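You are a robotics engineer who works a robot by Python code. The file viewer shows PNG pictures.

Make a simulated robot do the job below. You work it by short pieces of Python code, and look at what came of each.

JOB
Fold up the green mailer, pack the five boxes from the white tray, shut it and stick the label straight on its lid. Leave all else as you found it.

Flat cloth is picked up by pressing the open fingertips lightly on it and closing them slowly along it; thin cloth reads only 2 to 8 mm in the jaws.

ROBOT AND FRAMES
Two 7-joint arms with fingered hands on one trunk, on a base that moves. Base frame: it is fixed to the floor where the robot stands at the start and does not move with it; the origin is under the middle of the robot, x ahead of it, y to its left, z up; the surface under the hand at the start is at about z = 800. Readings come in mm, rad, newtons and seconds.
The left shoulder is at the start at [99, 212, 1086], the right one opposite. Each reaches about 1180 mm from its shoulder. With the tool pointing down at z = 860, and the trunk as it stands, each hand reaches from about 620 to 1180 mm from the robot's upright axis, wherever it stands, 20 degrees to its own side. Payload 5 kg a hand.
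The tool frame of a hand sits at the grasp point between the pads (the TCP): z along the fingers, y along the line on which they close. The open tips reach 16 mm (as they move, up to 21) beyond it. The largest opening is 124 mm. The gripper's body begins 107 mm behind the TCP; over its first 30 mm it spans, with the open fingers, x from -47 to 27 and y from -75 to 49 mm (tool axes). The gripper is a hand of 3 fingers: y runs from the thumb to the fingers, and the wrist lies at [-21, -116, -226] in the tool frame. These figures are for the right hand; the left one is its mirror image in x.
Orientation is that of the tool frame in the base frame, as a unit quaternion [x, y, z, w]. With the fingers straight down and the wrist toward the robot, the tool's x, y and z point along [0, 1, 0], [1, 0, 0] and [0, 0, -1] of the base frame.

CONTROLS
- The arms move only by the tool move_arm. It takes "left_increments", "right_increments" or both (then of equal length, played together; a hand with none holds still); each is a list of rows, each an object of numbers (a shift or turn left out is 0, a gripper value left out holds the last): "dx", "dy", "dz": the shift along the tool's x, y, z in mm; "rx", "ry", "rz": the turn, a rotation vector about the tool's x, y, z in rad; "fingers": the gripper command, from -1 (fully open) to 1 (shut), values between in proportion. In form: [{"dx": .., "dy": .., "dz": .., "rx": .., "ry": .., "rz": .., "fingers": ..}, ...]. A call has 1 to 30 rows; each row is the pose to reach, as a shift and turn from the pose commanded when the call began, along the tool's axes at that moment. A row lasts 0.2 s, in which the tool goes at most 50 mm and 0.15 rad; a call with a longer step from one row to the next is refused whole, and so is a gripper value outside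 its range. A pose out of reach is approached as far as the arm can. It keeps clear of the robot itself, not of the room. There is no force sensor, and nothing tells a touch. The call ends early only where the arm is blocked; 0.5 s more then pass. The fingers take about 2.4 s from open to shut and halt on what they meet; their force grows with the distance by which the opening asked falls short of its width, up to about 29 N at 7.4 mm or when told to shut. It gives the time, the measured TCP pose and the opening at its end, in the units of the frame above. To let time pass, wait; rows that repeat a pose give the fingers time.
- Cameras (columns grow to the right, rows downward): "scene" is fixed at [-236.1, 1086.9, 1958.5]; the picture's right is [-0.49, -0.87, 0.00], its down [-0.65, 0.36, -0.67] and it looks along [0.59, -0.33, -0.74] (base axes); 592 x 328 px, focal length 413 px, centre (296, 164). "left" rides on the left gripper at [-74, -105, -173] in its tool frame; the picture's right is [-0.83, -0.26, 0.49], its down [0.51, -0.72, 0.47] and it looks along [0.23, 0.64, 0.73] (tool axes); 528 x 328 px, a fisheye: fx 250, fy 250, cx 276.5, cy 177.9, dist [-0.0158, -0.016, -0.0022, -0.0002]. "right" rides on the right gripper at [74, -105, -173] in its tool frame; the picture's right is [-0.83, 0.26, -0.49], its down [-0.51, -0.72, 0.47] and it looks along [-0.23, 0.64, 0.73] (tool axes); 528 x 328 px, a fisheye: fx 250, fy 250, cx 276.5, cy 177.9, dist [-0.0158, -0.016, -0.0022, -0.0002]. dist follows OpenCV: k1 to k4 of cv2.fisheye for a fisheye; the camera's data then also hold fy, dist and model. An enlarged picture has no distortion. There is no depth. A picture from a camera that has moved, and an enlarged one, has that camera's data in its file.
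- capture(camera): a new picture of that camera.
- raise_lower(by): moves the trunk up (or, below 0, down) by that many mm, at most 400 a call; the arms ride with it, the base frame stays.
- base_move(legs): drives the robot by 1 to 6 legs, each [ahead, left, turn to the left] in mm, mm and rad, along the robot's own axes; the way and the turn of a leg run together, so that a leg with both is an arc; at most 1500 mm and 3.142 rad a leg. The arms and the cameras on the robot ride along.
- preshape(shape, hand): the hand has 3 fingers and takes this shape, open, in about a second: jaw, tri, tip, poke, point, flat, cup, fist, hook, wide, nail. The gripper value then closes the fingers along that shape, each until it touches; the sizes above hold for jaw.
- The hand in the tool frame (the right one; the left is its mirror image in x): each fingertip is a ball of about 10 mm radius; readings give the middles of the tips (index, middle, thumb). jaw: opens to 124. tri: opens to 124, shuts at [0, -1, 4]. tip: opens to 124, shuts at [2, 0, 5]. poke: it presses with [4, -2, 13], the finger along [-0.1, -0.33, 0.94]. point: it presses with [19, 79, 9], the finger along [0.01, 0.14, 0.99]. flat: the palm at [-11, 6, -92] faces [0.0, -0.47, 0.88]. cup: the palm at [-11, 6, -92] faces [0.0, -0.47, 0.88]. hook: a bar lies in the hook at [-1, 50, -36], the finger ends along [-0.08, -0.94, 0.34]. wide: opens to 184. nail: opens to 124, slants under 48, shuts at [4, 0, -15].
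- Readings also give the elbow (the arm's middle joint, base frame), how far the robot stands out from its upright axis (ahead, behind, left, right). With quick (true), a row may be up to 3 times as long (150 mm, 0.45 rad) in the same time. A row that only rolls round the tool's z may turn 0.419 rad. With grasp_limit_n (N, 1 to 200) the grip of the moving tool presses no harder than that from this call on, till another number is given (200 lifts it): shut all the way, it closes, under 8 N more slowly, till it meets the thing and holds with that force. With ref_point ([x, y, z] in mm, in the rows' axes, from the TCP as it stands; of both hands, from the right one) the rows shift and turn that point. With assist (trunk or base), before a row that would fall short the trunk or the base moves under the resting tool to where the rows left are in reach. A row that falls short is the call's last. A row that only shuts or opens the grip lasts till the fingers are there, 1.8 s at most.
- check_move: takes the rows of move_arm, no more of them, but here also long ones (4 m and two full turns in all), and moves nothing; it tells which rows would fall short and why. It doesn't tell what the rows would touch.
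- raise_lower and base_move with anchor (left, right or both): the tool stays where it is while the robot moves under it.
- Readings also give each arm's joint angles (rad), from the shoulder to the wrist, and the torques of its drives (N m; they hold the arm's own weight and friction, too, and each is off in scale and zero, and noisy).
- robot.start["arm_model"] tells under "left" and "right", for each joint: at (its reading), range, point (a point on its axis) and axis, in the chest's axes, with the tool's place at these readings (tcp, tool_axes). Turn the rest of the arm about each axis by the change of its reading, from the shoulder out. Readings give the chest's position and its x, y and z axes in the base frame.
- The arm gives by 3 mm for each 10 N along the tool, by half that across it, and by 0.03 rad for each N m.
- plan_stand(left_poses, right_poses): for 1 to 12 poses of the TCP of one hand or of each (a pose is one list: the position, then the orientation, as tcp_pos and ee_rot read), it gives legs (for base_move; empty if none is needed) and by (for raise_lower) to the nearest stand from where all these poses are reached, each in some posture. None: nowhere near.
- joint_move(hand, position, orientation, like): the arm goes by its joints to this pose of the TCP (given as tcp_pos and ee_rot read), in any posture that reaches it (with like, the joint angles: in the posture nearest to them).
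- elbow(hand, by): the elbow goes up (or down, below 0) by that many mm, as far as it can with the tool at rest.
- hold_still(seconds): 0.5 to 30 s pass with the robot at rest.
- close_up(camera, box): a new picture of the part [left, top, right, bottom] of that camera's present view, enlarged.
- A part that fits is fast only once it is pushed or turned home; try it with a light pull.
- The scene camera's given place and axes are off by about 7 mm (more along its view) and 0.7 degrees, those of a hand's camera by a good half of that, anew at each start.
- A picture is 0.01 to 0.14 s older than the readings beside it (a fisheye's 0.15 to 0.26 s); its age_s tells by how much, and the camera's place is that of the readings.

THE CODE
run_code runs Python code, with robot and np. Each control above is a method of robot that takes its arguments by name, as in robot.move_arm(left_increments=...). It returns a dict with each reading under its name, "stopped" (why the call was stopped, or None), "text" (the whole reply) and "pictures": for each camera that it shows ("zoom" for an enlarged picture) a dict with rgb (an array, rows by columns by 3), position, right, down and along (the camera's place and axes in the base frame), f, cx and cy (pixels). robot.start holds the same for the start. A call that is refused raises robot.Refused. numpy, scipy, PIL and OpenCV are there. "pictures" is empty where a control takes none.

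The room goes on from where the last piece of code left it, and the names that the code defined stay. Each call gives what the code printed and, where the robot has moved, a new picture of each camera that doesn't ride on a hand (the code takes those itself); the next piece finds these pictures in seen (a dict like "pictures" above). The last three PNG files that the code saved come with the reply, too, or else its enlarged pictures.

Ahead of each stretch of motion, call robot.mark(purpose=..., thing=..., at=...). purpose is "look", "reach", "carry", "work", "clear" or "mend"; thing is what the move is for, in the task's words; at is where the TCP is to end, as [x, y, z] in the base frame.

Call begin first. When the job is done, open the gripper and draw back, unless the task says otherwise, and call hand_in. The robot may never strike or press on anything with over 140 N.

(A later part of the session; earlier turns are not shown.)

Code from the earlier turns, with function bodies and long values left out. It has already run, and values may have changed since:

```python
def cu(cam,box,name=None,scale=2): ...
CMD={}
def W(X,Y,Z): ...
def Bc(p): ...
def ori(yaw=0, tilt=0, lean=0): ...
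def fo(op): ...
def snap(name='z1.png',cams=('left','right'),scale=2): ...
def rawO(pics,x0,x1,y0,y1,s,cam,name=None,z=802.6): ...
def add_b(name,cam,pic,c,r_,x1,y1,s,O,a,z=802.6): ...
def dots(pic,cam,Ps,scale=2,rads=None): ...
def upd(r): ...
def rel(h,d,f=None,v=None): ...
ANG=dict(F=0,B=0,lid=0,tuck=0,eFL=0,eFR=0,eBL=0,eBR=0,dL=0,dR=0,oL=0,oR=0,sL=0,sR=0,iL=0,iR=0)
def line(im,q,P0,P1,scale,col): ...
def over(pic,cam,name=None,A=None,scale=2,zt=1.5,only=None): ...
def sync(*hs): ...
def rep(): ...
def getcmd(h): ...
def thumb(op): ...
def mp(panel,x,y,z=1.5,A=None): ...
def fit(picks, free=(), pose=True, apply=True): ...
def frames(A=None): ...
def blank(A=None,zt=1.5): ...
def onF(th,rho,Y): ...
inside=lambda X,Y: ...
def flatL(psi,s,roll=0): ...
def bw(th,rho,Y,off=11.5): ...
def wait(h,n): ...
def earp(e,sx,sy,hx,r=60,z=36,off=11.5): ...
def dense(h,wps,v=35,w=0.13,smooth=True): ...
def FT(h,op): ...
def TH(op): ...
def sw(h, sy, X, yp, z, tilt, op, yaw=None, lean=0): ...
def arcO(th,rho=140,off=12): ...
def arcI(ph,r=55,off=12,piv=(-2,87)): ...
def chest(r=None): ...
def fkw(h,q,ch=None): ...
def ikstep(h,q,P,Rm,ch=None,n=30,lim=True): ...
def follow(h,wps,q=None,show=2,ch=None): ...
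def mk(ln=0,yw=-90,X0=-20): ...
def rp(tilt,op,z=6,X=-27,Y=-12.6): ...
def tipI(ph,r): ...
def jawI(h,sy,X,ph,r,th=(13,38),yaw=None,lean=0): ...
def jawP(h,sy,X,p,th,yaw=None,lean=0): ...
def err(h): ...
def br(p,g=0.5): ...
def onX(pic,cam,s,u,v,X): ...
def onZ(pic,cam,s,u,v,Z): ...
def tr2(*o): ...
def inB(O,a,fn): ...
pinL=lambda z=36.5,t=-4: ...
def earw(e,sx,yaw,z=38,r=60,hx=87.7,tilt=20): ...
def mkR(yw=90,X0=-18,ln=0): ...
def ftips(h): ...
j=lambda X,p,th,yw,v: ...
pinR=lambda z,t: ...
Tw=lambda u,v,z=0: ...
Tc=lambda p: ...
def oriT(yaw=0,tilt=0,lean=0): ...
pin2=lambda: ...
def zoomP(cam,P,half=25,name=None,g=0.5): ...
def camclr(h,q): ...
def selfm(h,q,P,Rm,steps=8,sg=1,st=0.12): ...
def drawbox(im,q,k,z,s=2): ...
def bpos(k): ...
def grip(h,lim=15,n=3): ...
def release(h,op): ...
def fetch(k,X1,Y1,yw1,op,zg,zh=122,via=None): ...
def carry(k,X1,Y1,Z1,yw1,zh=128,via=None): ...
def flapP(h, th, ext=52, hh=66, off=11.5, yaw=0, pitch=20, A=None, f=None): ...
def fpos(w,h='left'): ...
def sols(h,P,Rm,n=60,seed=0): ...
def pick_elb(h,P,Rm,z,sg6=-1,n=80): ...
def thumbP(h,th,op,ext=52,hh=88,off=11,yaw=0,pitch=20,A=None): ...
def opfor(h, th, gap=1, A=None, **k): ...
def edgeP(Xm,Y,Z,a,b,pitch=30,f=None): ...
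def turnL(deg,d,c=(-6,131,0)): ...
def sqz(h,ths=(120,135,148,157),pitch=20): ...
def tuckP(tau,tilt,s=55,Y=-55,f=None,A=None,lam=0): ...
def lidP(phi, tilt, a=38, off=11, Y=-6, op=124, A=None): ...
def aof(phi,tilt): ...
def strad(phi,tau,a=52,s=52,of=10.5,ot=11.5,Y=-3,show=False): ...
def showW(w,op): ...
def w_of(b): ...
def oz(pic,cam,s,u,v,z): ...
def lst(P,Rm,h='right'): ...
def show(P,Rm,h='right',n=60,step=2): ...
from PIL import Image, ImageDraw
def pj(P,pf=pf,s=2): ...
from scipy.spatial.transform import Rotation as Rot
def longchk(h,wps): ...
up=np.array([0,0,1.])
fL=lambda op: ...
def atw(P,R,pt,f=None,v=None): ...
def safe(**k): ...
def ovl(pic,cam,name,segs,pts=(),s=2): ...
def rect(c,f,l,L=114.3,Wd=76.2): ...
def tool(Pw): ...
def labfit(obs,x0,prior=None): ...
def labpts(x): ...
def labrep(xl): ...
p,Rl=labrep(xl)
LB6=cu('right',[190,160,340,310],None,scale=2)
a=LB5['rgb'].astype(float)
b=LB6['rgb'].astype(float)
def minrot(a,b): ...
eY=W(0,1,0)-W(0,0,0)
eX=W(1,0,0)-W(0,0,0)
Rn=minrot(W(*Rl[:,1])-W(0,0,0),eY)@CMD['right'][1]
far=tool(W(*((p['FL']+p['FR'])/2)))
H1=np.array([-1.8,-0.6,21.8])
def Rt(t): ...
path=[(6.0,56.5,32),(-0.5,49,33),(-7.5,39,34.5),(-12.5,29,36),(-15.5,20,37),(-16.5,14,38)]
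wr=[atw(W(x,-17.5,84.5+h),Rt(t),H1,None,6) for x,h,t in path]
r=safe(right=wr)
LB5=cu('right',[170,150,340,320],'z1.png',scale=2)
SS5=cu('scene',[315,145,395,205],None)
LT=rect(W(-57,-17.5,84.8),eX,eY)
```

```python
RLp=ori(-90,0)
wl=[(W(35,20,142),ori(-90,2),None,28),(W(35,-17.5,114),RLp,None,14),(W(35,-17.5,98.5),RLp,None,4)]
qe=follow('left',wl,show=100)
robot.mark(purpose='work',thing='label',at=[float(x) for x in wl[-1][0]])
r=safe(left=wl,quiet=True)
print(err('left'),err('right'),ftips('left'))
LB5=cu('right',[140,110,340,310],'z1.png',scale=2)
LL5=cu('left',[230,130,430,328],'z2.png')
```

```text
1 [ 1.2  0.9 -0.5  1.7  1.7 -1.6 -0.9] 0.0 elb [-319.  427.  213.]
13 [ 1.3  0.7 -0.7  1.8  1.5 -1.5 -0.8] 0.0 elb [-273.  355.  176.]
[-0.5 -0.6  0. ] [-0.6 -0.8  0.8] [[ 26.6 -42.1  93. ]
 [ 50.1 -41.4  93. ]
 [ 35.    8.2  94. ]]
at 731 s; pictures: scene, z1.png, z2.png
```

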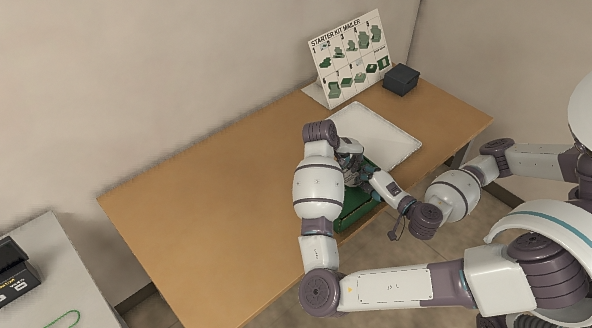

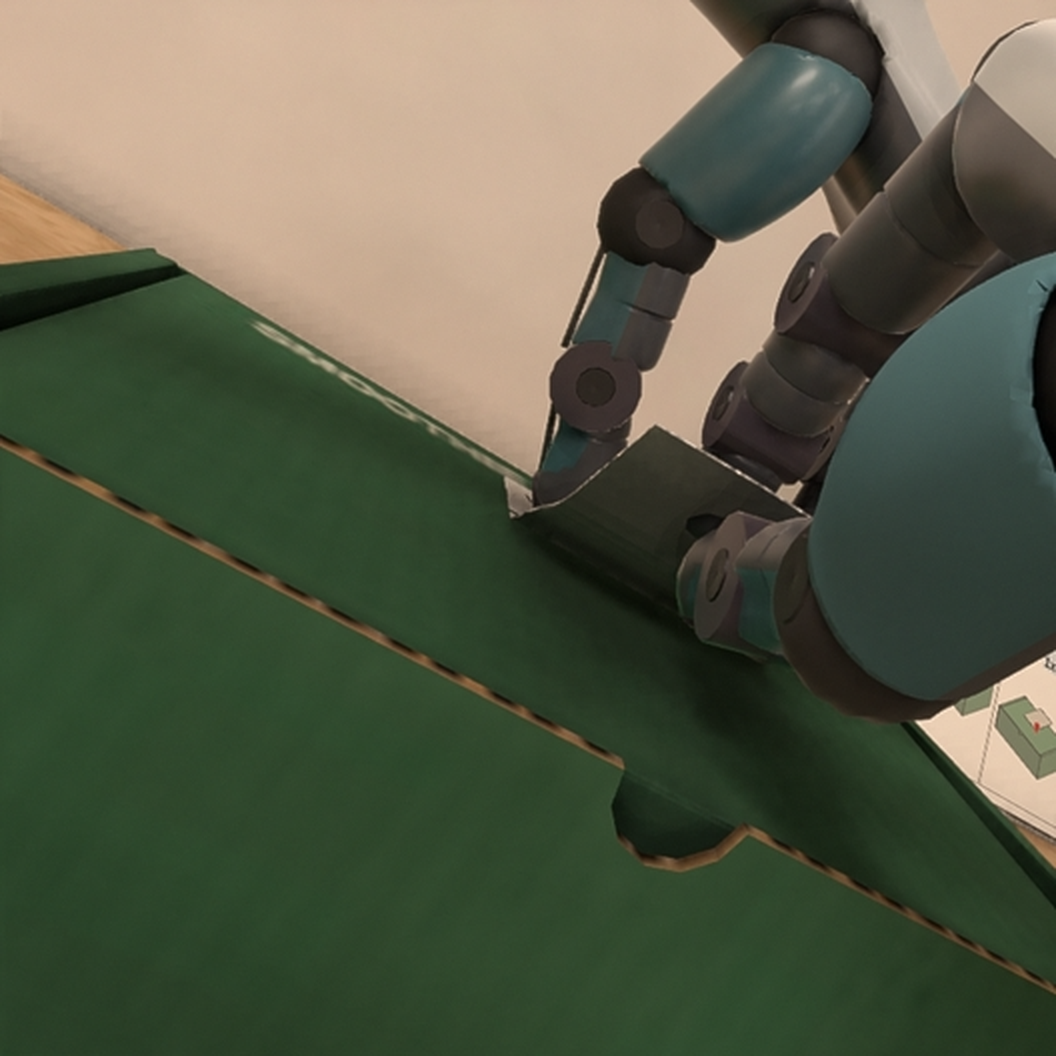

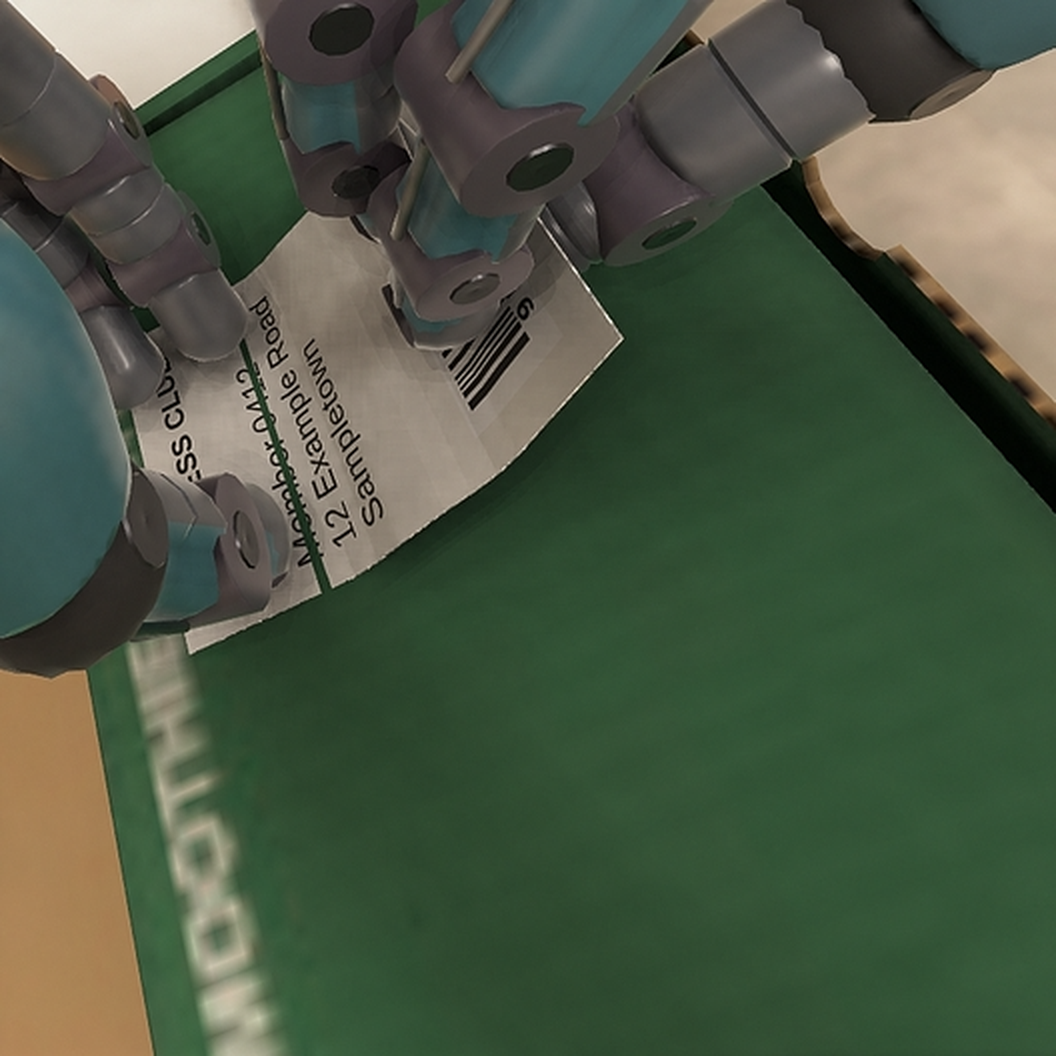

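```python
P0,R0=CMD['right']
P1=P0+R0[:,1]*10
wr=[(P0+R0[:,1]*5,R0,fo(10),3),(P1,R0,fo(20),3),(P1-eX*45+up*2,R0,None,8)]
robot.mark(purpose='clear',thing='label',at=[float(x) for x in wr[-1][0]])
r=safe(right=wr,quiet=True)
print(err('left'),err('right'),ftips('left'),ftips('right'))
LB5=cu('right',[140,110,340,310],'z1.png',scale=2)
LL5=cu('left',[230,130,430,328],'z2.png')
```

```text
[-1.2 -1.  -0.1] [ 0.1 -0.2  0.9] [[ 26.7 -36.   95. ]
 [ 49.7 -38.3  94. ]
 [ 33.8  -3.8  97. ]] [[-55.3  -6.4 135. ]
 [-57.4 -28.4 137. ]
 [-82.  -13.6 104. ]]
at 734 s; pictures: scene, z1.png, z2.png
```

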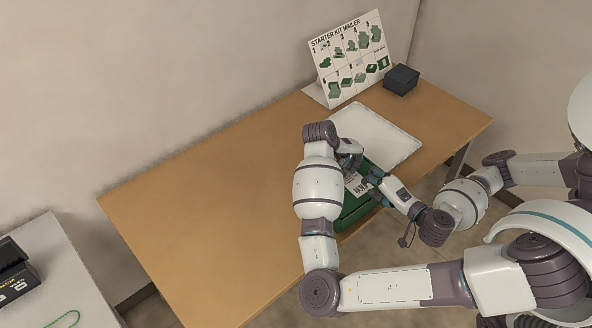

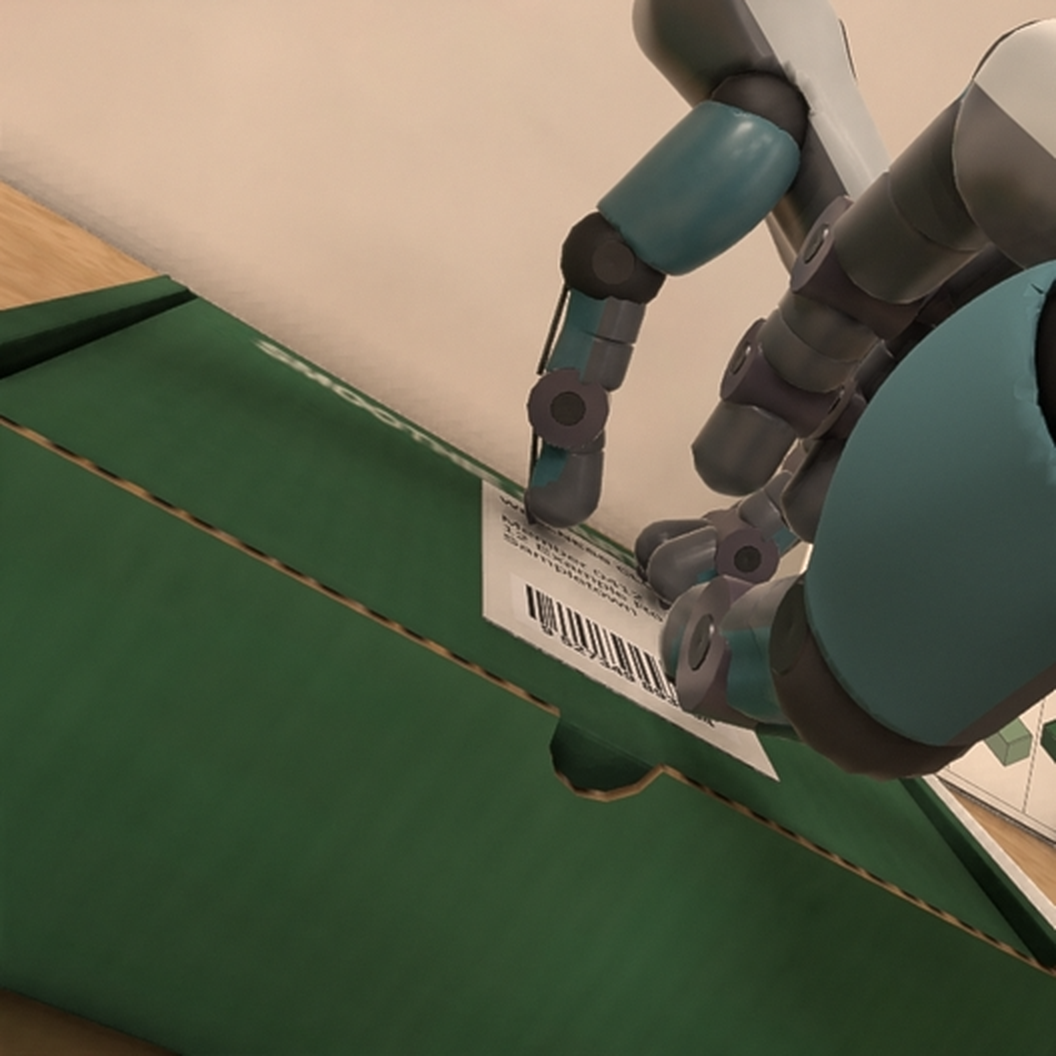

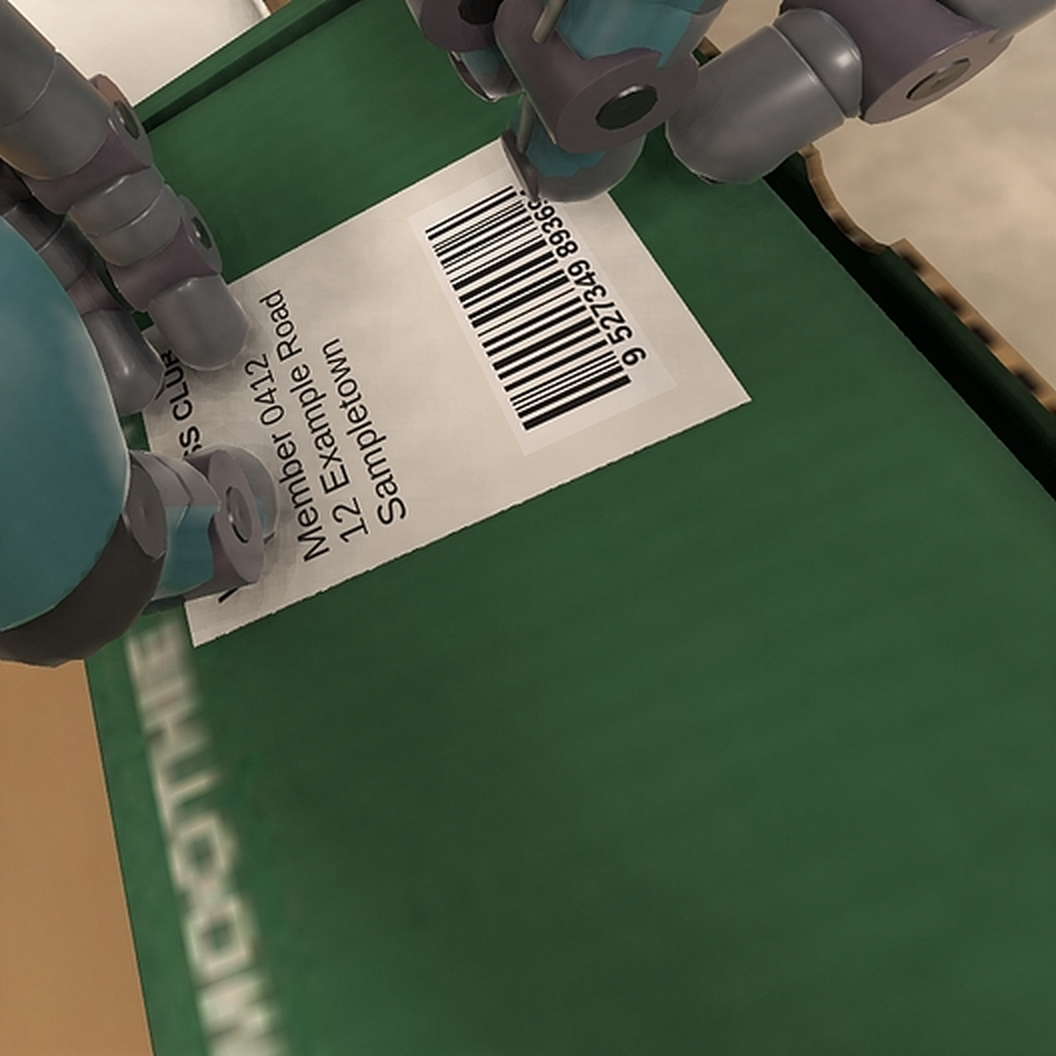

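```python
pl=robot.capture(camera='left')['pictures']['left']
A=dict(ANG); A['lid']=92+90-A['B']
over(pl,'left','z1.png',A=A,scale=3,only=['F','lid','oL','oR'])
for nm,o in [('NL',tr2((LB5,'right',2,483,615),(LL5,'left',2,751,401))),('FL',tr2((LB5,'right',2,483,478),(LL5,'left',2,195,647)))]: print(nm,o)
LB7=cu('right',[70,130,200,260],None); over(LB7,'right','z2.png',A=A,scale=2,only=['F','lid','oL','oR'])
```

```text
NL (array([-58. ,  23. ,  82.4]), array([0.2, 0.2]))
FL (array([54.2, 20.1, 86.4]), array([0.5, 0.5]))
at 734 s; pictures: z1.png, z2.png
```

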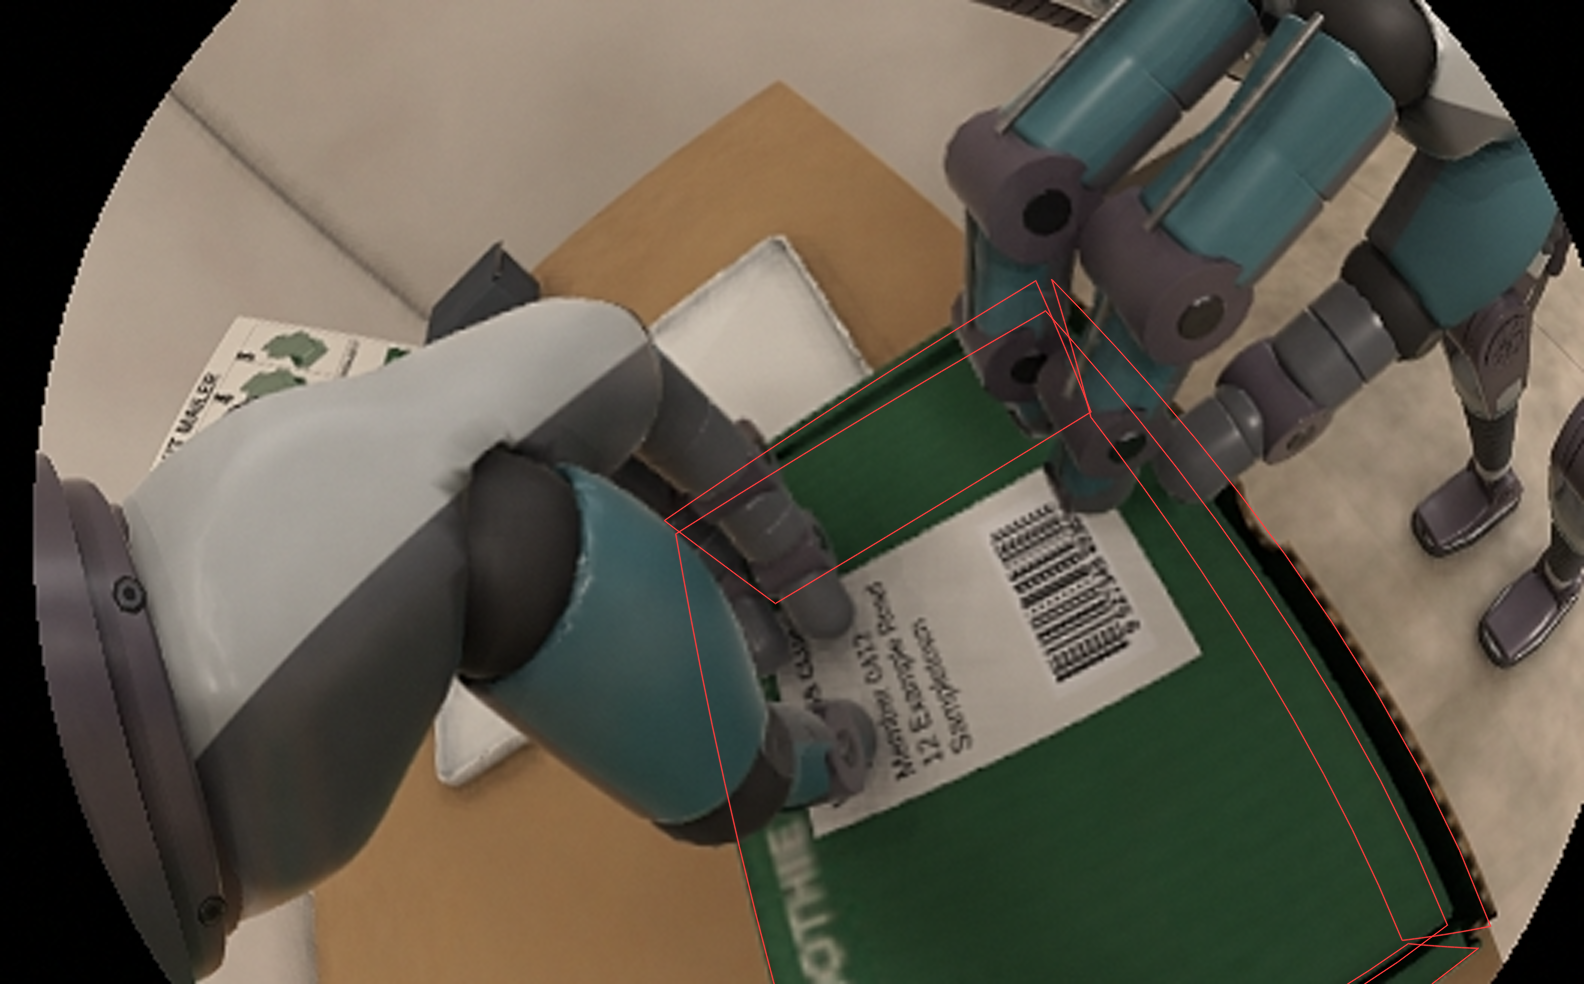

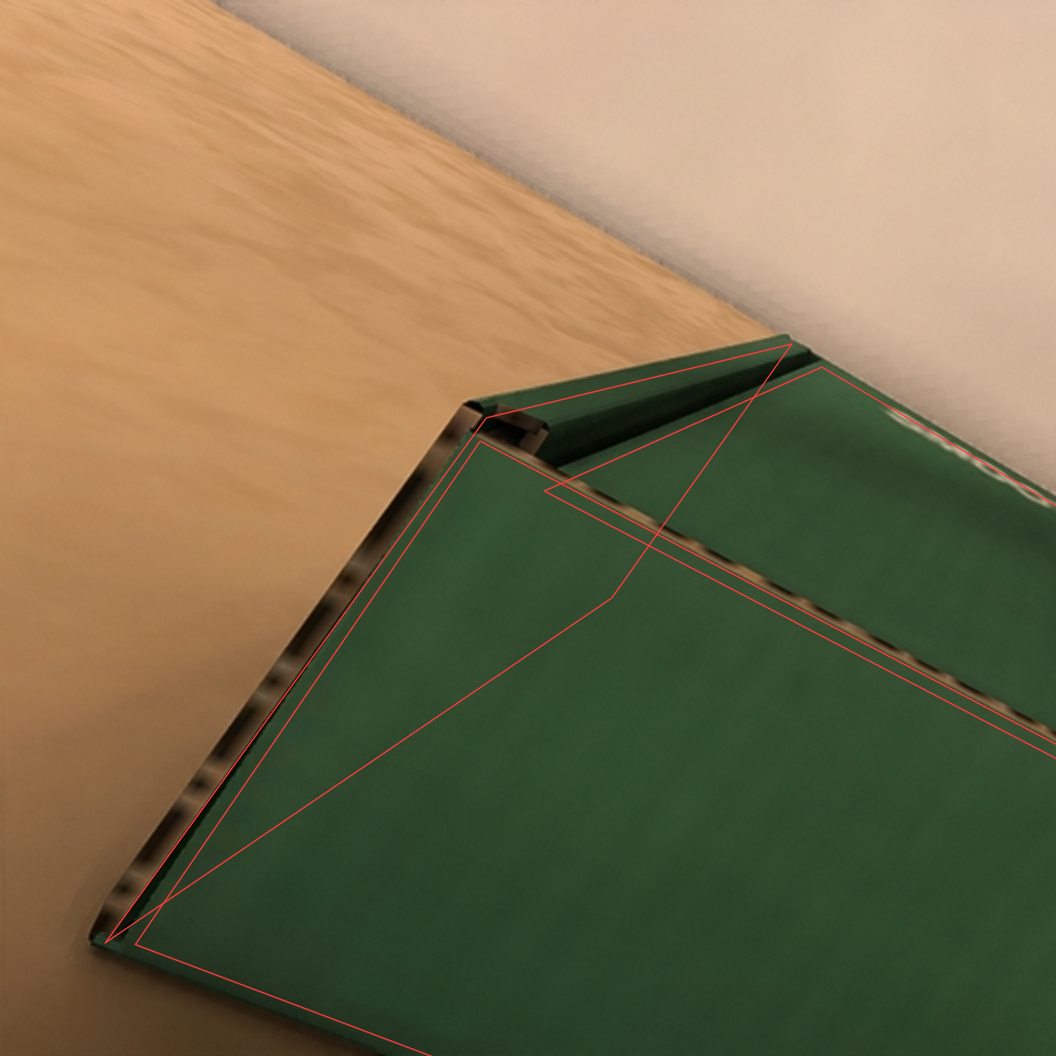

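```python
P0,R0=CMD['right']
wr=[(P0-eX*35+up*30,R0,fo(45),25),(W(-165,-110,235),ori(0,22),-1,30)]
def dab(x,z): return [(W(x,-17.5,z+14),RLp,None,14),(W(x,-17.5,z),RLp,None,4),(W(x,-17.5,z-0.3),RLp,None,4)]
wl=[(W(35,-17.5,93.5),RLp,None,1.7),(W(35,-17.5,102),RLp,None,4),(W(26,-17.5,110),RLp,None,12)]+dab(-3.5,91.5)
print(follow('right',wr,show=100))
robot.mark(purpose='work',thing='label',at=[float(x) for x in wl[-1][0]])
r=safe(left=wl,right=wr,quiet=True)
print(err('left'),err('right'),ftips('left'),r['left_joint torques'])
snap('z1.png')
```

```text
1 [ 1.2  0.3 -1.5  2.2 -0.8 -1.8  1.2] 0.0 elb [-293. -446.   86.]
11 [ 0.8 -0.  -0.8  2.5 -0.5 -2.   0.4] 0.119 elb [-413. -301.   -6.]
[ 0.8 -0.  -0.8  2.5 -0.5 -2.   0.4]
Traceback (most recent call last):
  File "code275", line 7, in <module>
    r=safe(left=wl,right=wr,quiet=True)
  File "code258", line 5, in safe
    assert t.startswith('every row is in reach'),t
           ~~~~~~~~~~~~^^^^^^^^^^^^^^^^^^^^^^^^^
AssertionError: right hand would fall short: row 10, 11, 12 (row 10: joint 4, 6 at its end (1 is at the shoulder); short by 10.0 mm and 0.035 rad; the last pose is in reach with the trunk moved by 100.0 mm; with assist the robot looks for a place from which the rows are in reach)
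left fingertips at the last pose, as now bent (base frame): [[458.0, 463.0, 888.0], [480.0, 466.0, 887.0], [458.0, 497.0, 890.0]]
right fingertips at the last pose, as now bent (base frame): [[339.0, 375.0, 1038.0], [343.0, 352.0, 1039.0], [302.0, 360.0, 1025.0]]
at 734 s; pictures: scene
```

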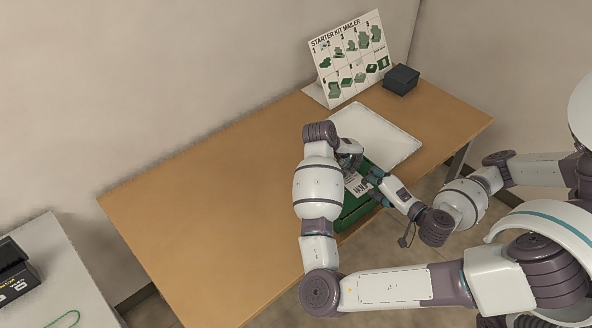

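```python
for tgt in [(W(-110,-230,230),ori(15,35)),(W(-110,-260,230),ori(25,35)),(W(-100,-240,240),ori(20,25))]:
    wr=[(P0-eX*25+up*30-eY*10,R0,fo(45),25),(tgt[0],tgt[1],-1,35)]
    qe=follow('right',wr,show=100); print(camclr('right',qe), longchk('right',wr)[:60])
```

```text
1 [ 1.2  0.3 -1.5  2.2 -0.8 -1.8  1.2] 0.0 elb [-292. -449.   87.]
11 [ 1.3  1.  -1.1  2.5  0.1 -1.3  1.2] 0.307 elb [-412. -738.  259.]
(-93, 57) right hand would fall short: row 2 (row 2: joint 4 at its en
1 [ 1.2  0.3 -1.5  2.2 -0.8 -1.8  1.2] 0.0 elb [-292. -449.   87.]
11 [ 1.4  1.2 -1.2  2.5  0.2 -0.9  1.2] 0.224 elb [-476. -785.  332.]
(-92, 59) right hand would fall short: row 2 (row 2: joint 4 at its en
1 [ 1.2  0.3 -1.5  2.2 -0.8 -1.8  1.2] 0.0 elb [-292. -449.   87.]
11 [ 1.4  1.  -0.9  2.5  0.5 -1.3  1. ] 0.141 elb [-401. -738.  271.]
(-80, 75) right hand would fall short: row 2 (row 2: joint 4 at its en
at 734 s; pictures: scene
```

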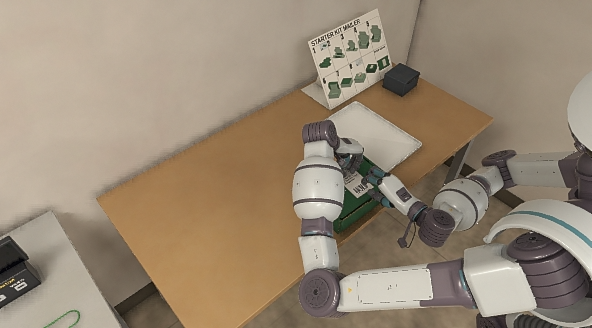

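```python
ok=None
for tgt in [(W(-40,-250,220),ori(5,30)),(W(-10,-260,210),ori(5,30)),(W(20,-270,200),ori(5,25))]:
    wr=[(P0+up*35-eY*25,R0,fo(45),25),(W(-65,-140,190),ori(-1,42),fo(85),35),(tgt[0],tgt[1],-1,35)]
    t=longchk('right',wr); print(t[:90])
    if t.startswith('every'): ok=wr; break
assert ok
qe=follow('right',wr,show=100); print(camclr('right',qe))
robot.mark(purpose='work',thing='label',at=[float(x) for x in wl[-1][0]])
r=safe(left=wl,right=wr,quiet=True)
print(err('left'),err('right'),ftips('left'),r['left_joint torques'])
snap('z1.png')
```

```text
every row is in reach
right fingertips at the last pose, as now bent (base frame): [[486.0
1 [ 1.2  0.3 -1.5  2.2 -0.8 -1.8  1.2] 0.0 elb [-289. -456.   92.]
11 [ 1.4  0.9 -1.   2.5  0.2 -1.4  1.2] 0.0 elb [-366. -699.  233.]
(-86, 67)
[-1.1 -2.5  7.3] [-1.   1.5  1.5] [[-11.9 -41.   86. ]
 [ 12.4 -41.5  86. ]
 [ -2.5   9.1  88. ]] [25.4, 10.51, 8.33, 4.22, -0.66, -0.07, -0.4]
at 737 s; pictures: scene, z1.png
```

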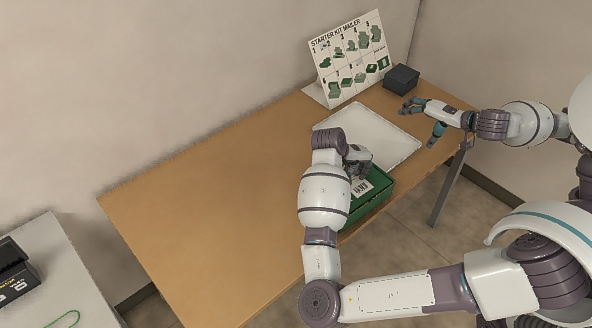

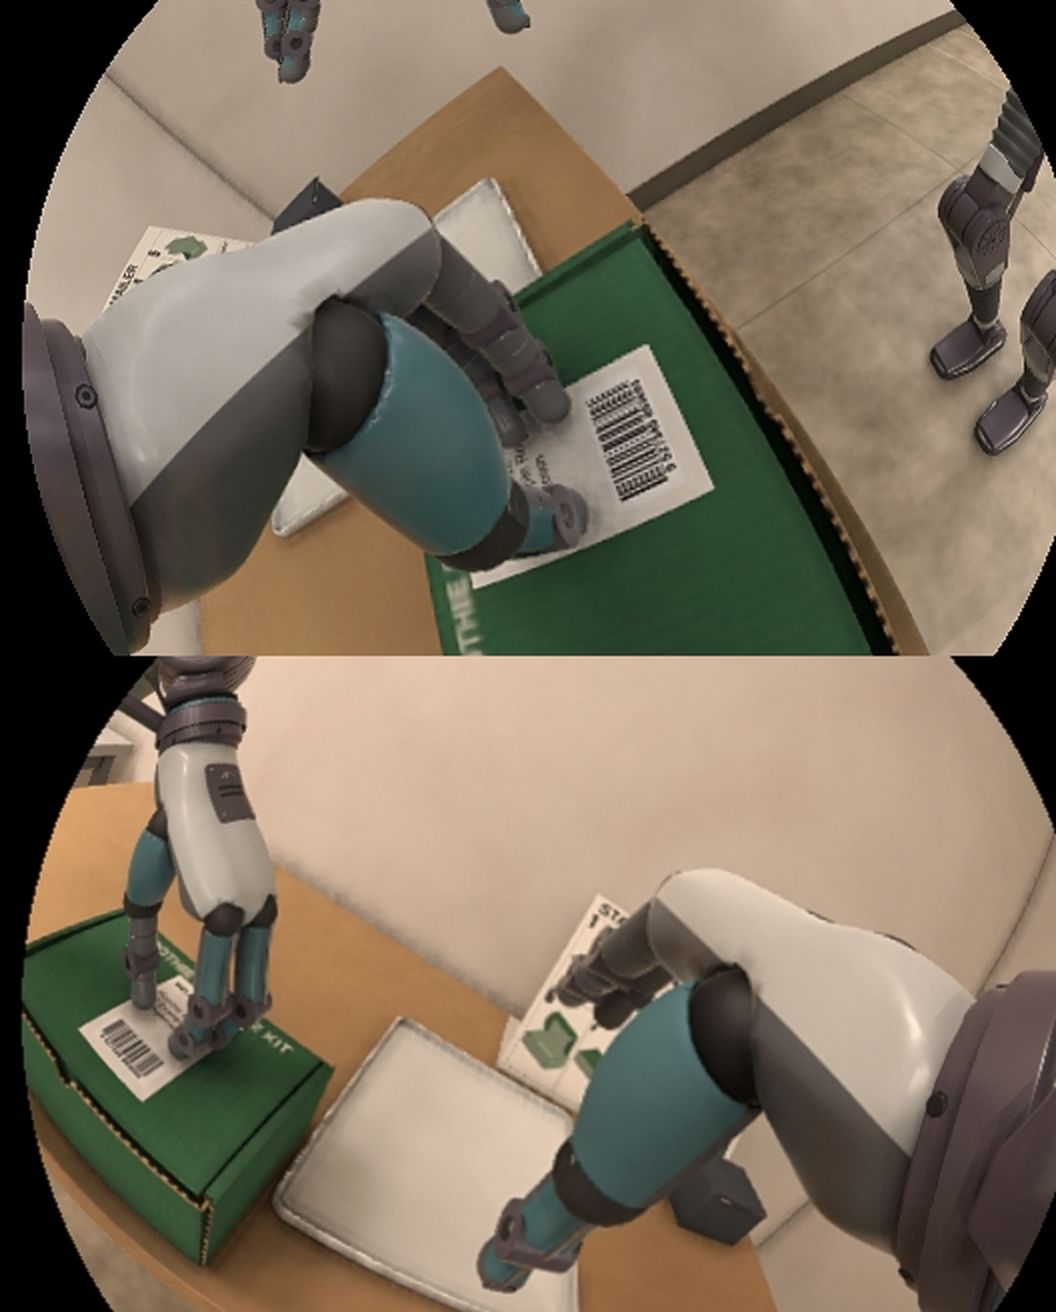

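```python
wl=[(W(-3.5,-17.5,101),RLp,None,4),(W(-12,-17.5,109),RLp,None,12)]+dab(-41,91.0)
robot.mark(purpose='work',thing='label',at=[float(x) for x in wl[-1][0]])
r=safe(left=wl,quiet=True)
print(err('left'),ftips('left'),r['left_joint torques'])
cu('right',[15,130,185,300],'z1.png')
wl=[(W(-41,-17.5,102),RLp,None,3.5),(W(-35,10,150),ori(-90,3),fL(45),22),(W(50,225,235),ori(-85,12),fL(124),38)]
print(follow('left',wl,show=100))
robot.mark(purpose='clear',thing='label',at=[float(x) for x in wl[-1][0]])
r=safe(left=wl)
snap('z2.png')
```

```text
[ 0.2 -2.1  6.7] [[-48.6 -41.2  85. ]
 [-26.4 -42.3  85. ]
 [-40.3   8.1  87. ]] [23.86, 11.5, 8.01, 4.57, -0.18, -0.42, -0.38]
1 [ 1.1  0.8 -0.6  2.   1.5 -1.4 -0.7] 0.0 elb [-318.  390.  167.]
14 [ 1.2  1.  -0.3  1.6  1.9 -1.6 -1. ] 0.0 elb [-340.  461.  249.]
[ 1.2  1.  -0.3  1.6  1.9 -1.6 -1. ]
t 743.0
left B [ 51.8 225.4 236.4] err [1.7 3.2 0.5] [0.1 0.3 0.1] open 92.7 q [1.23, 0.97, -0.33, 1.56, 1.87, -1.63, -1.0] elb [-338.  463.  249.]
right B [ -39.3 -248.9  221.2] err [0.8 0.8 0.5] [ 0.  -0.  -0.1] open 118.5 q [1.29, 0.85, -0.96, 2.49, 0.17, -1.46, 1.12] elb [-369. -690.  214.]
drift {'left': array([ 0.1, -2.8,  0.9]), 'right': array([-0.1,  0.3,  0.7])}
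at 743 s; pictures: scene, z1.png, z2.png
```

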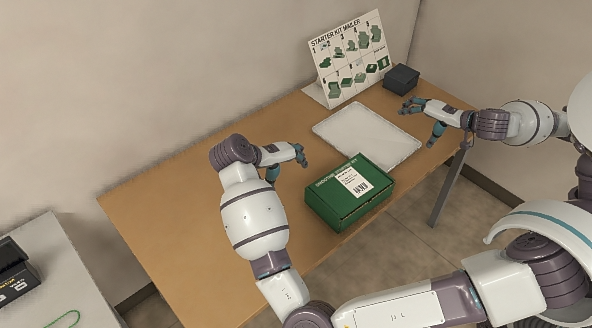

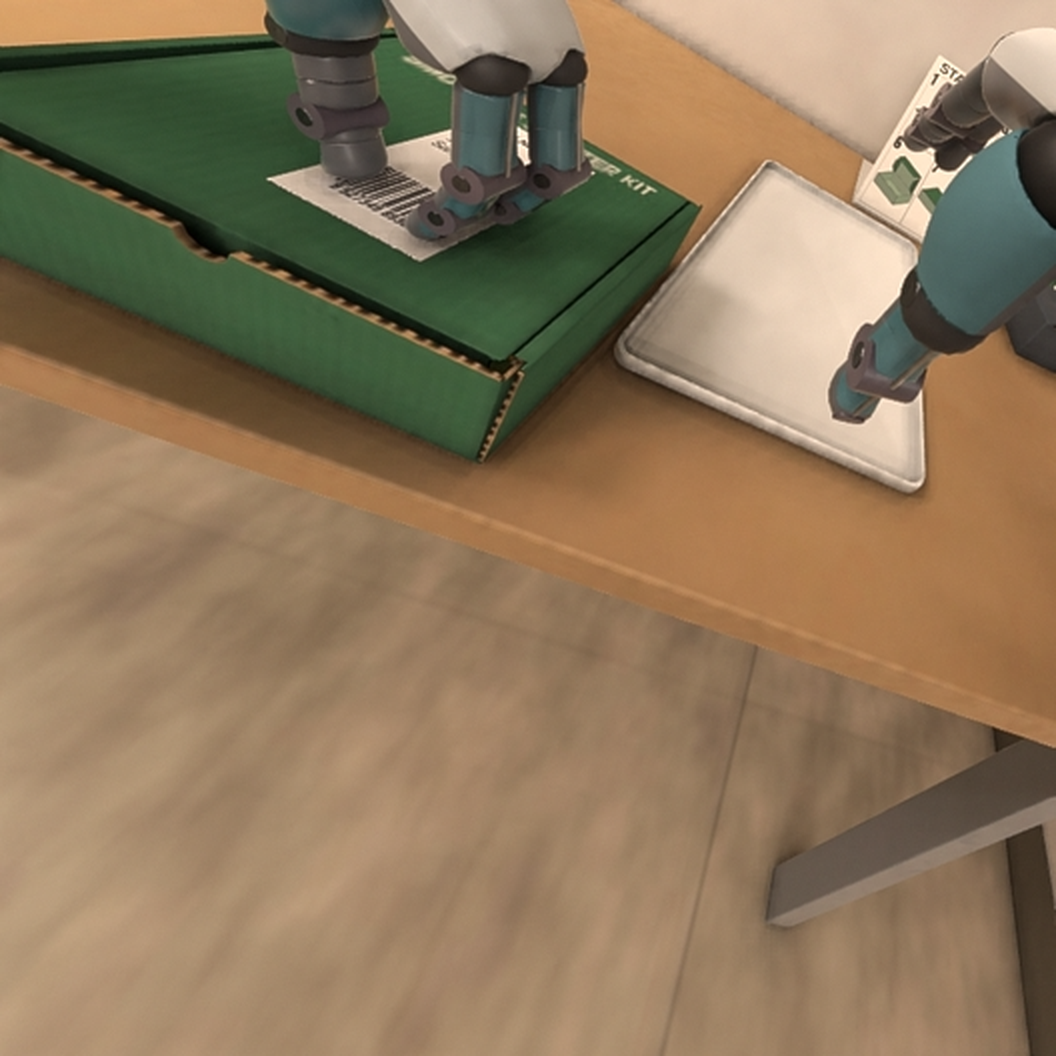

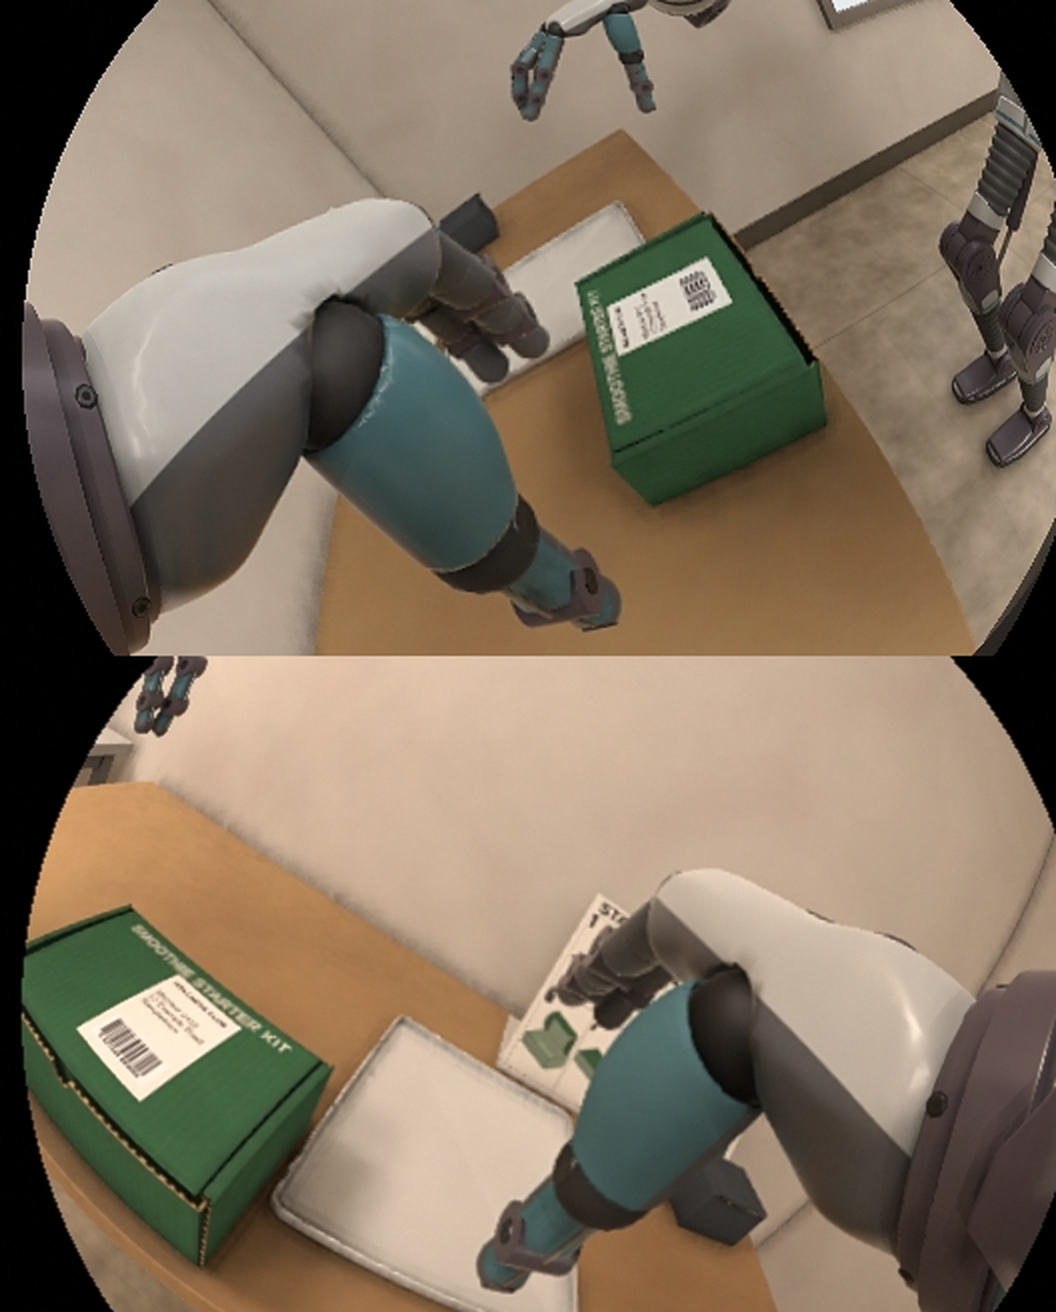

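```python
PF=cu('scene',[295,145,405,235],'z1.png')
PLF=cu('left',[275,95,425,255],'z2.png')
a=robot.start['pictures']['scene']['rgb']; b=robot.capture(camera='scene')['pictures']['scene']['rgb']
Image.fromarray(np.vstack([a,b])).resize((1184,1312),Image.LANCZOS).save('z3.png')
```

```text
at 743 s; pictures: z1.png, z2.png, z3.png
```

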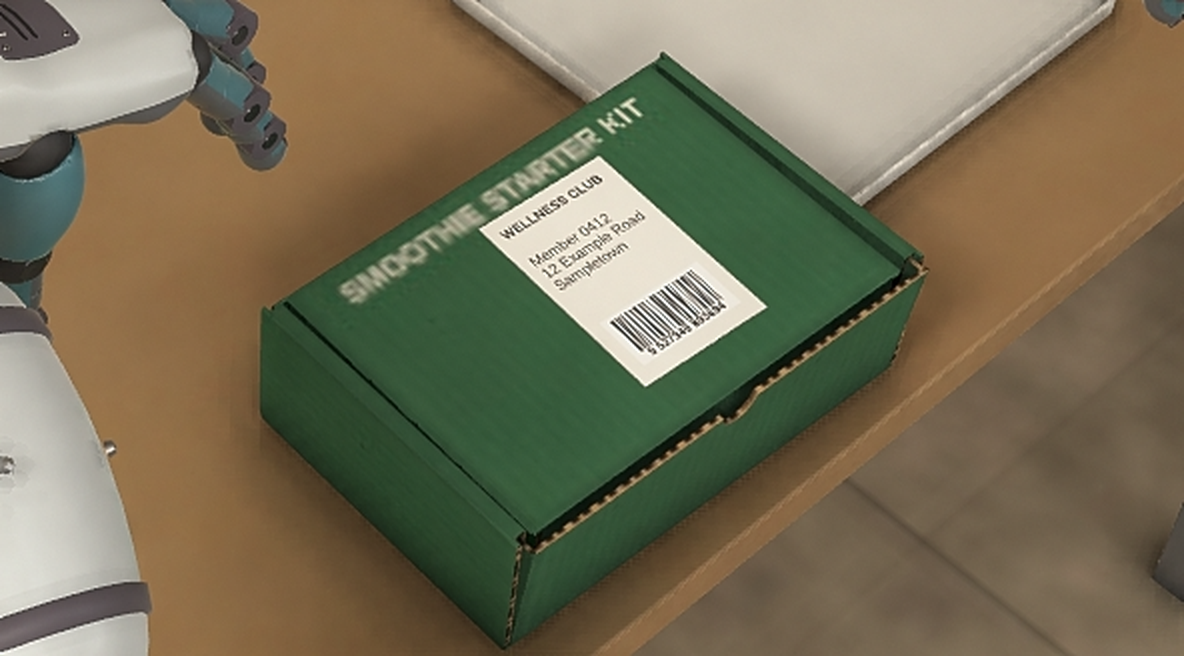

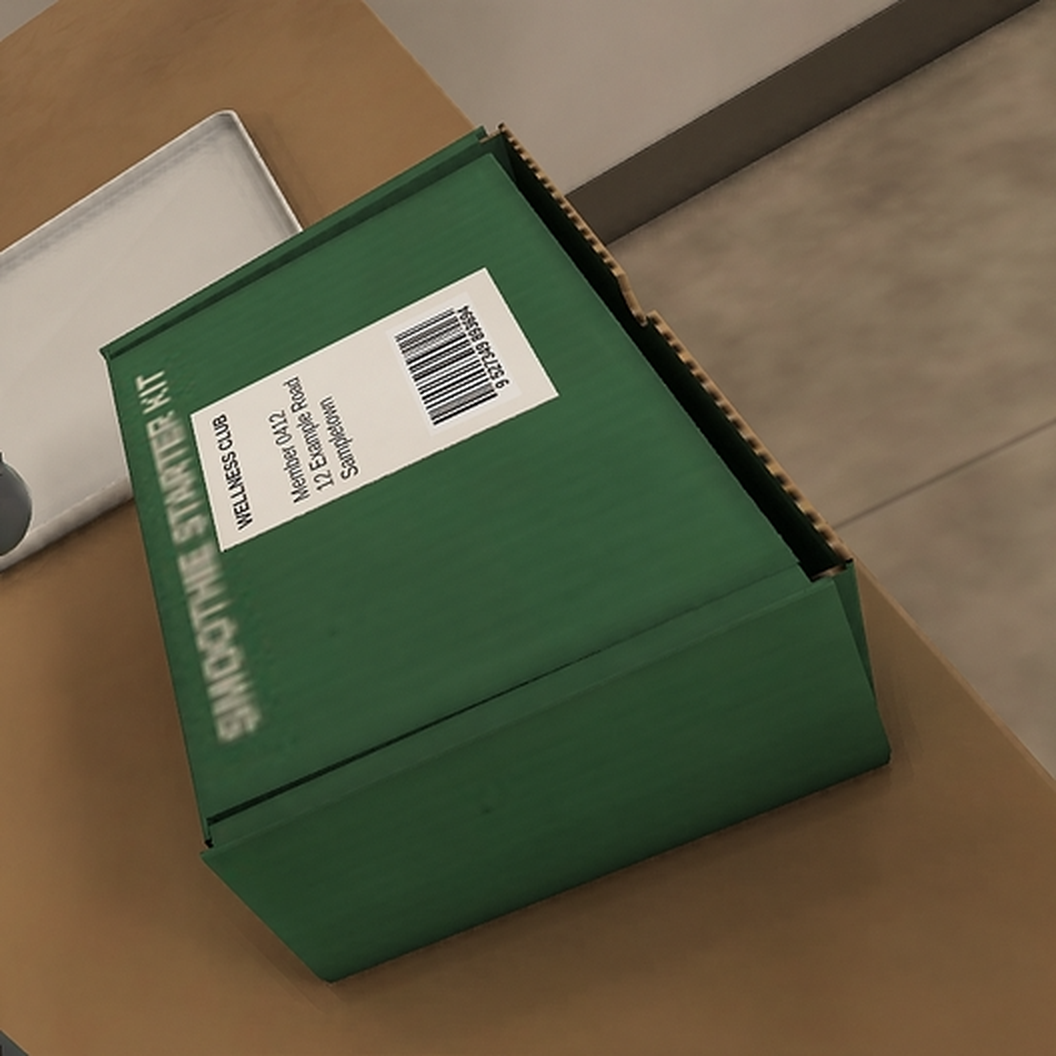

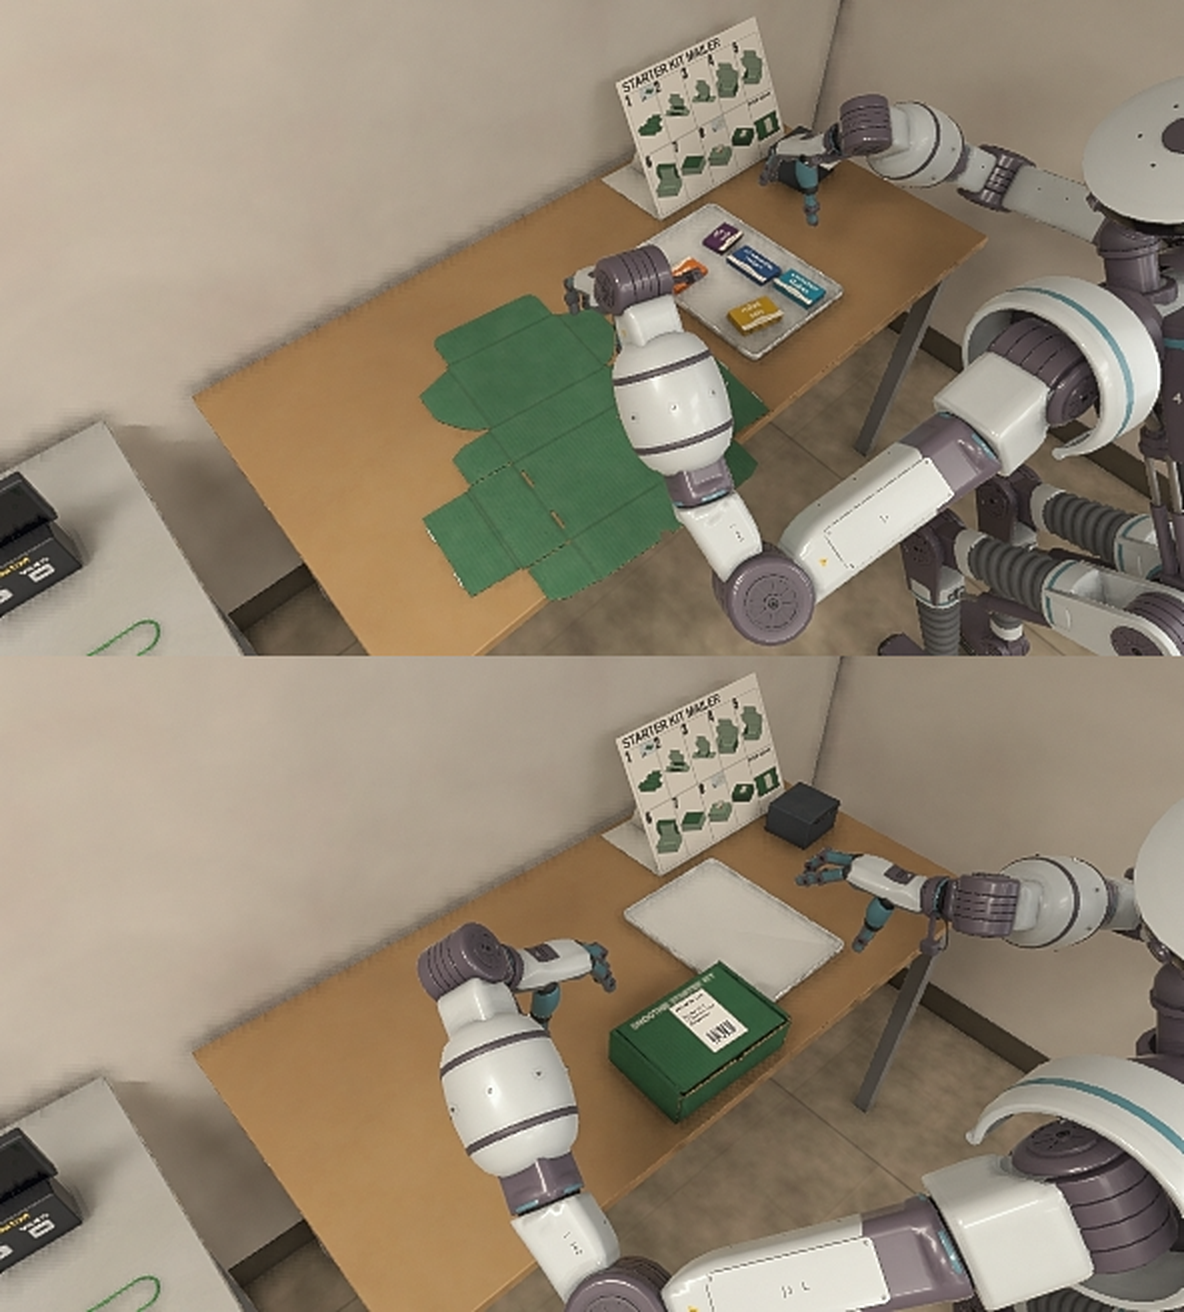

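```python
L={k:tr2((PF,'scene',2,*s),(PLF,'left',2,*l)) for k,s,l in [('FL',(479,229),(223,551)),('FR',(598,156),(190,415)),('NR',(767,307),(486,268)),('NL',(645,386),(559,396))]}
def onlid(pic,cam,u,v):
    P=oz(pic,cam,2,u,v,882)
    for _ in range(3): P=oz(pic,cam,2,u,v,884.5-(82-Bc(P)[0])*0.03)
    return Bc(P)
for nm,pic,cam,pk in [('scene',PF,'scene',dict(FL=(479,229),FR=(598,156),NR=(767,307),NL=(645,386),a=(535,533),b=(901,270),c=(288,305),d=(656,66))),('left',PLF,'left',dict(FL=(223,551),FR=(190,415),NR=(486,268),NL=(559,396),a=(797,561),b=(492,154),c=(208,817),d=(107,361)))]:
    p={k:onlid(pic,cam,*v) for k,v in pk.items()}
    ax=(p['FL']+p['FR']-p['NL']-p['NR']); e=(p['a']-p['b']); e2=p['c']-p['d']
    print(nm,'centre',((p['FL']+p['FR']+p['NL']+p['NR'])/4).round(1),'label yaw',np.degrees(np.arctan2(ax[1],ax[0])).round(2),'lid front/back edge yaw',np.degrees(np.arctan2(-e[0],e[1])).round(2),np.degrees(np.arctan2(-e2[0],e2[1])).round(2), 'lid mid',((p['a']+p['b']+p['c']+p['d'])/4).round(1))
A=dict(ANG); A['lid']=91.7+90-A['B']
over(PLF,'left','z1.png',A=A,scale=2,only=['F','lid','oL','oR'])
PRF=cu('right',[70,190,170,310],'z2.png')
```

```text
scene centre [ -2.3 -16.9  82. ] label yaw -1.56 lid front/back edge yaw 0.06 0.31 lid mid [-3.5 -0.9 81.9]
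left centre [ -3.6 -13.3  81.9] label yaw -1.84 lid front/back edge yaw -0.05 0.41 lid mid [-3.   3.7 81.9]
at 743 s; pictures: z1.png, z2.png
```

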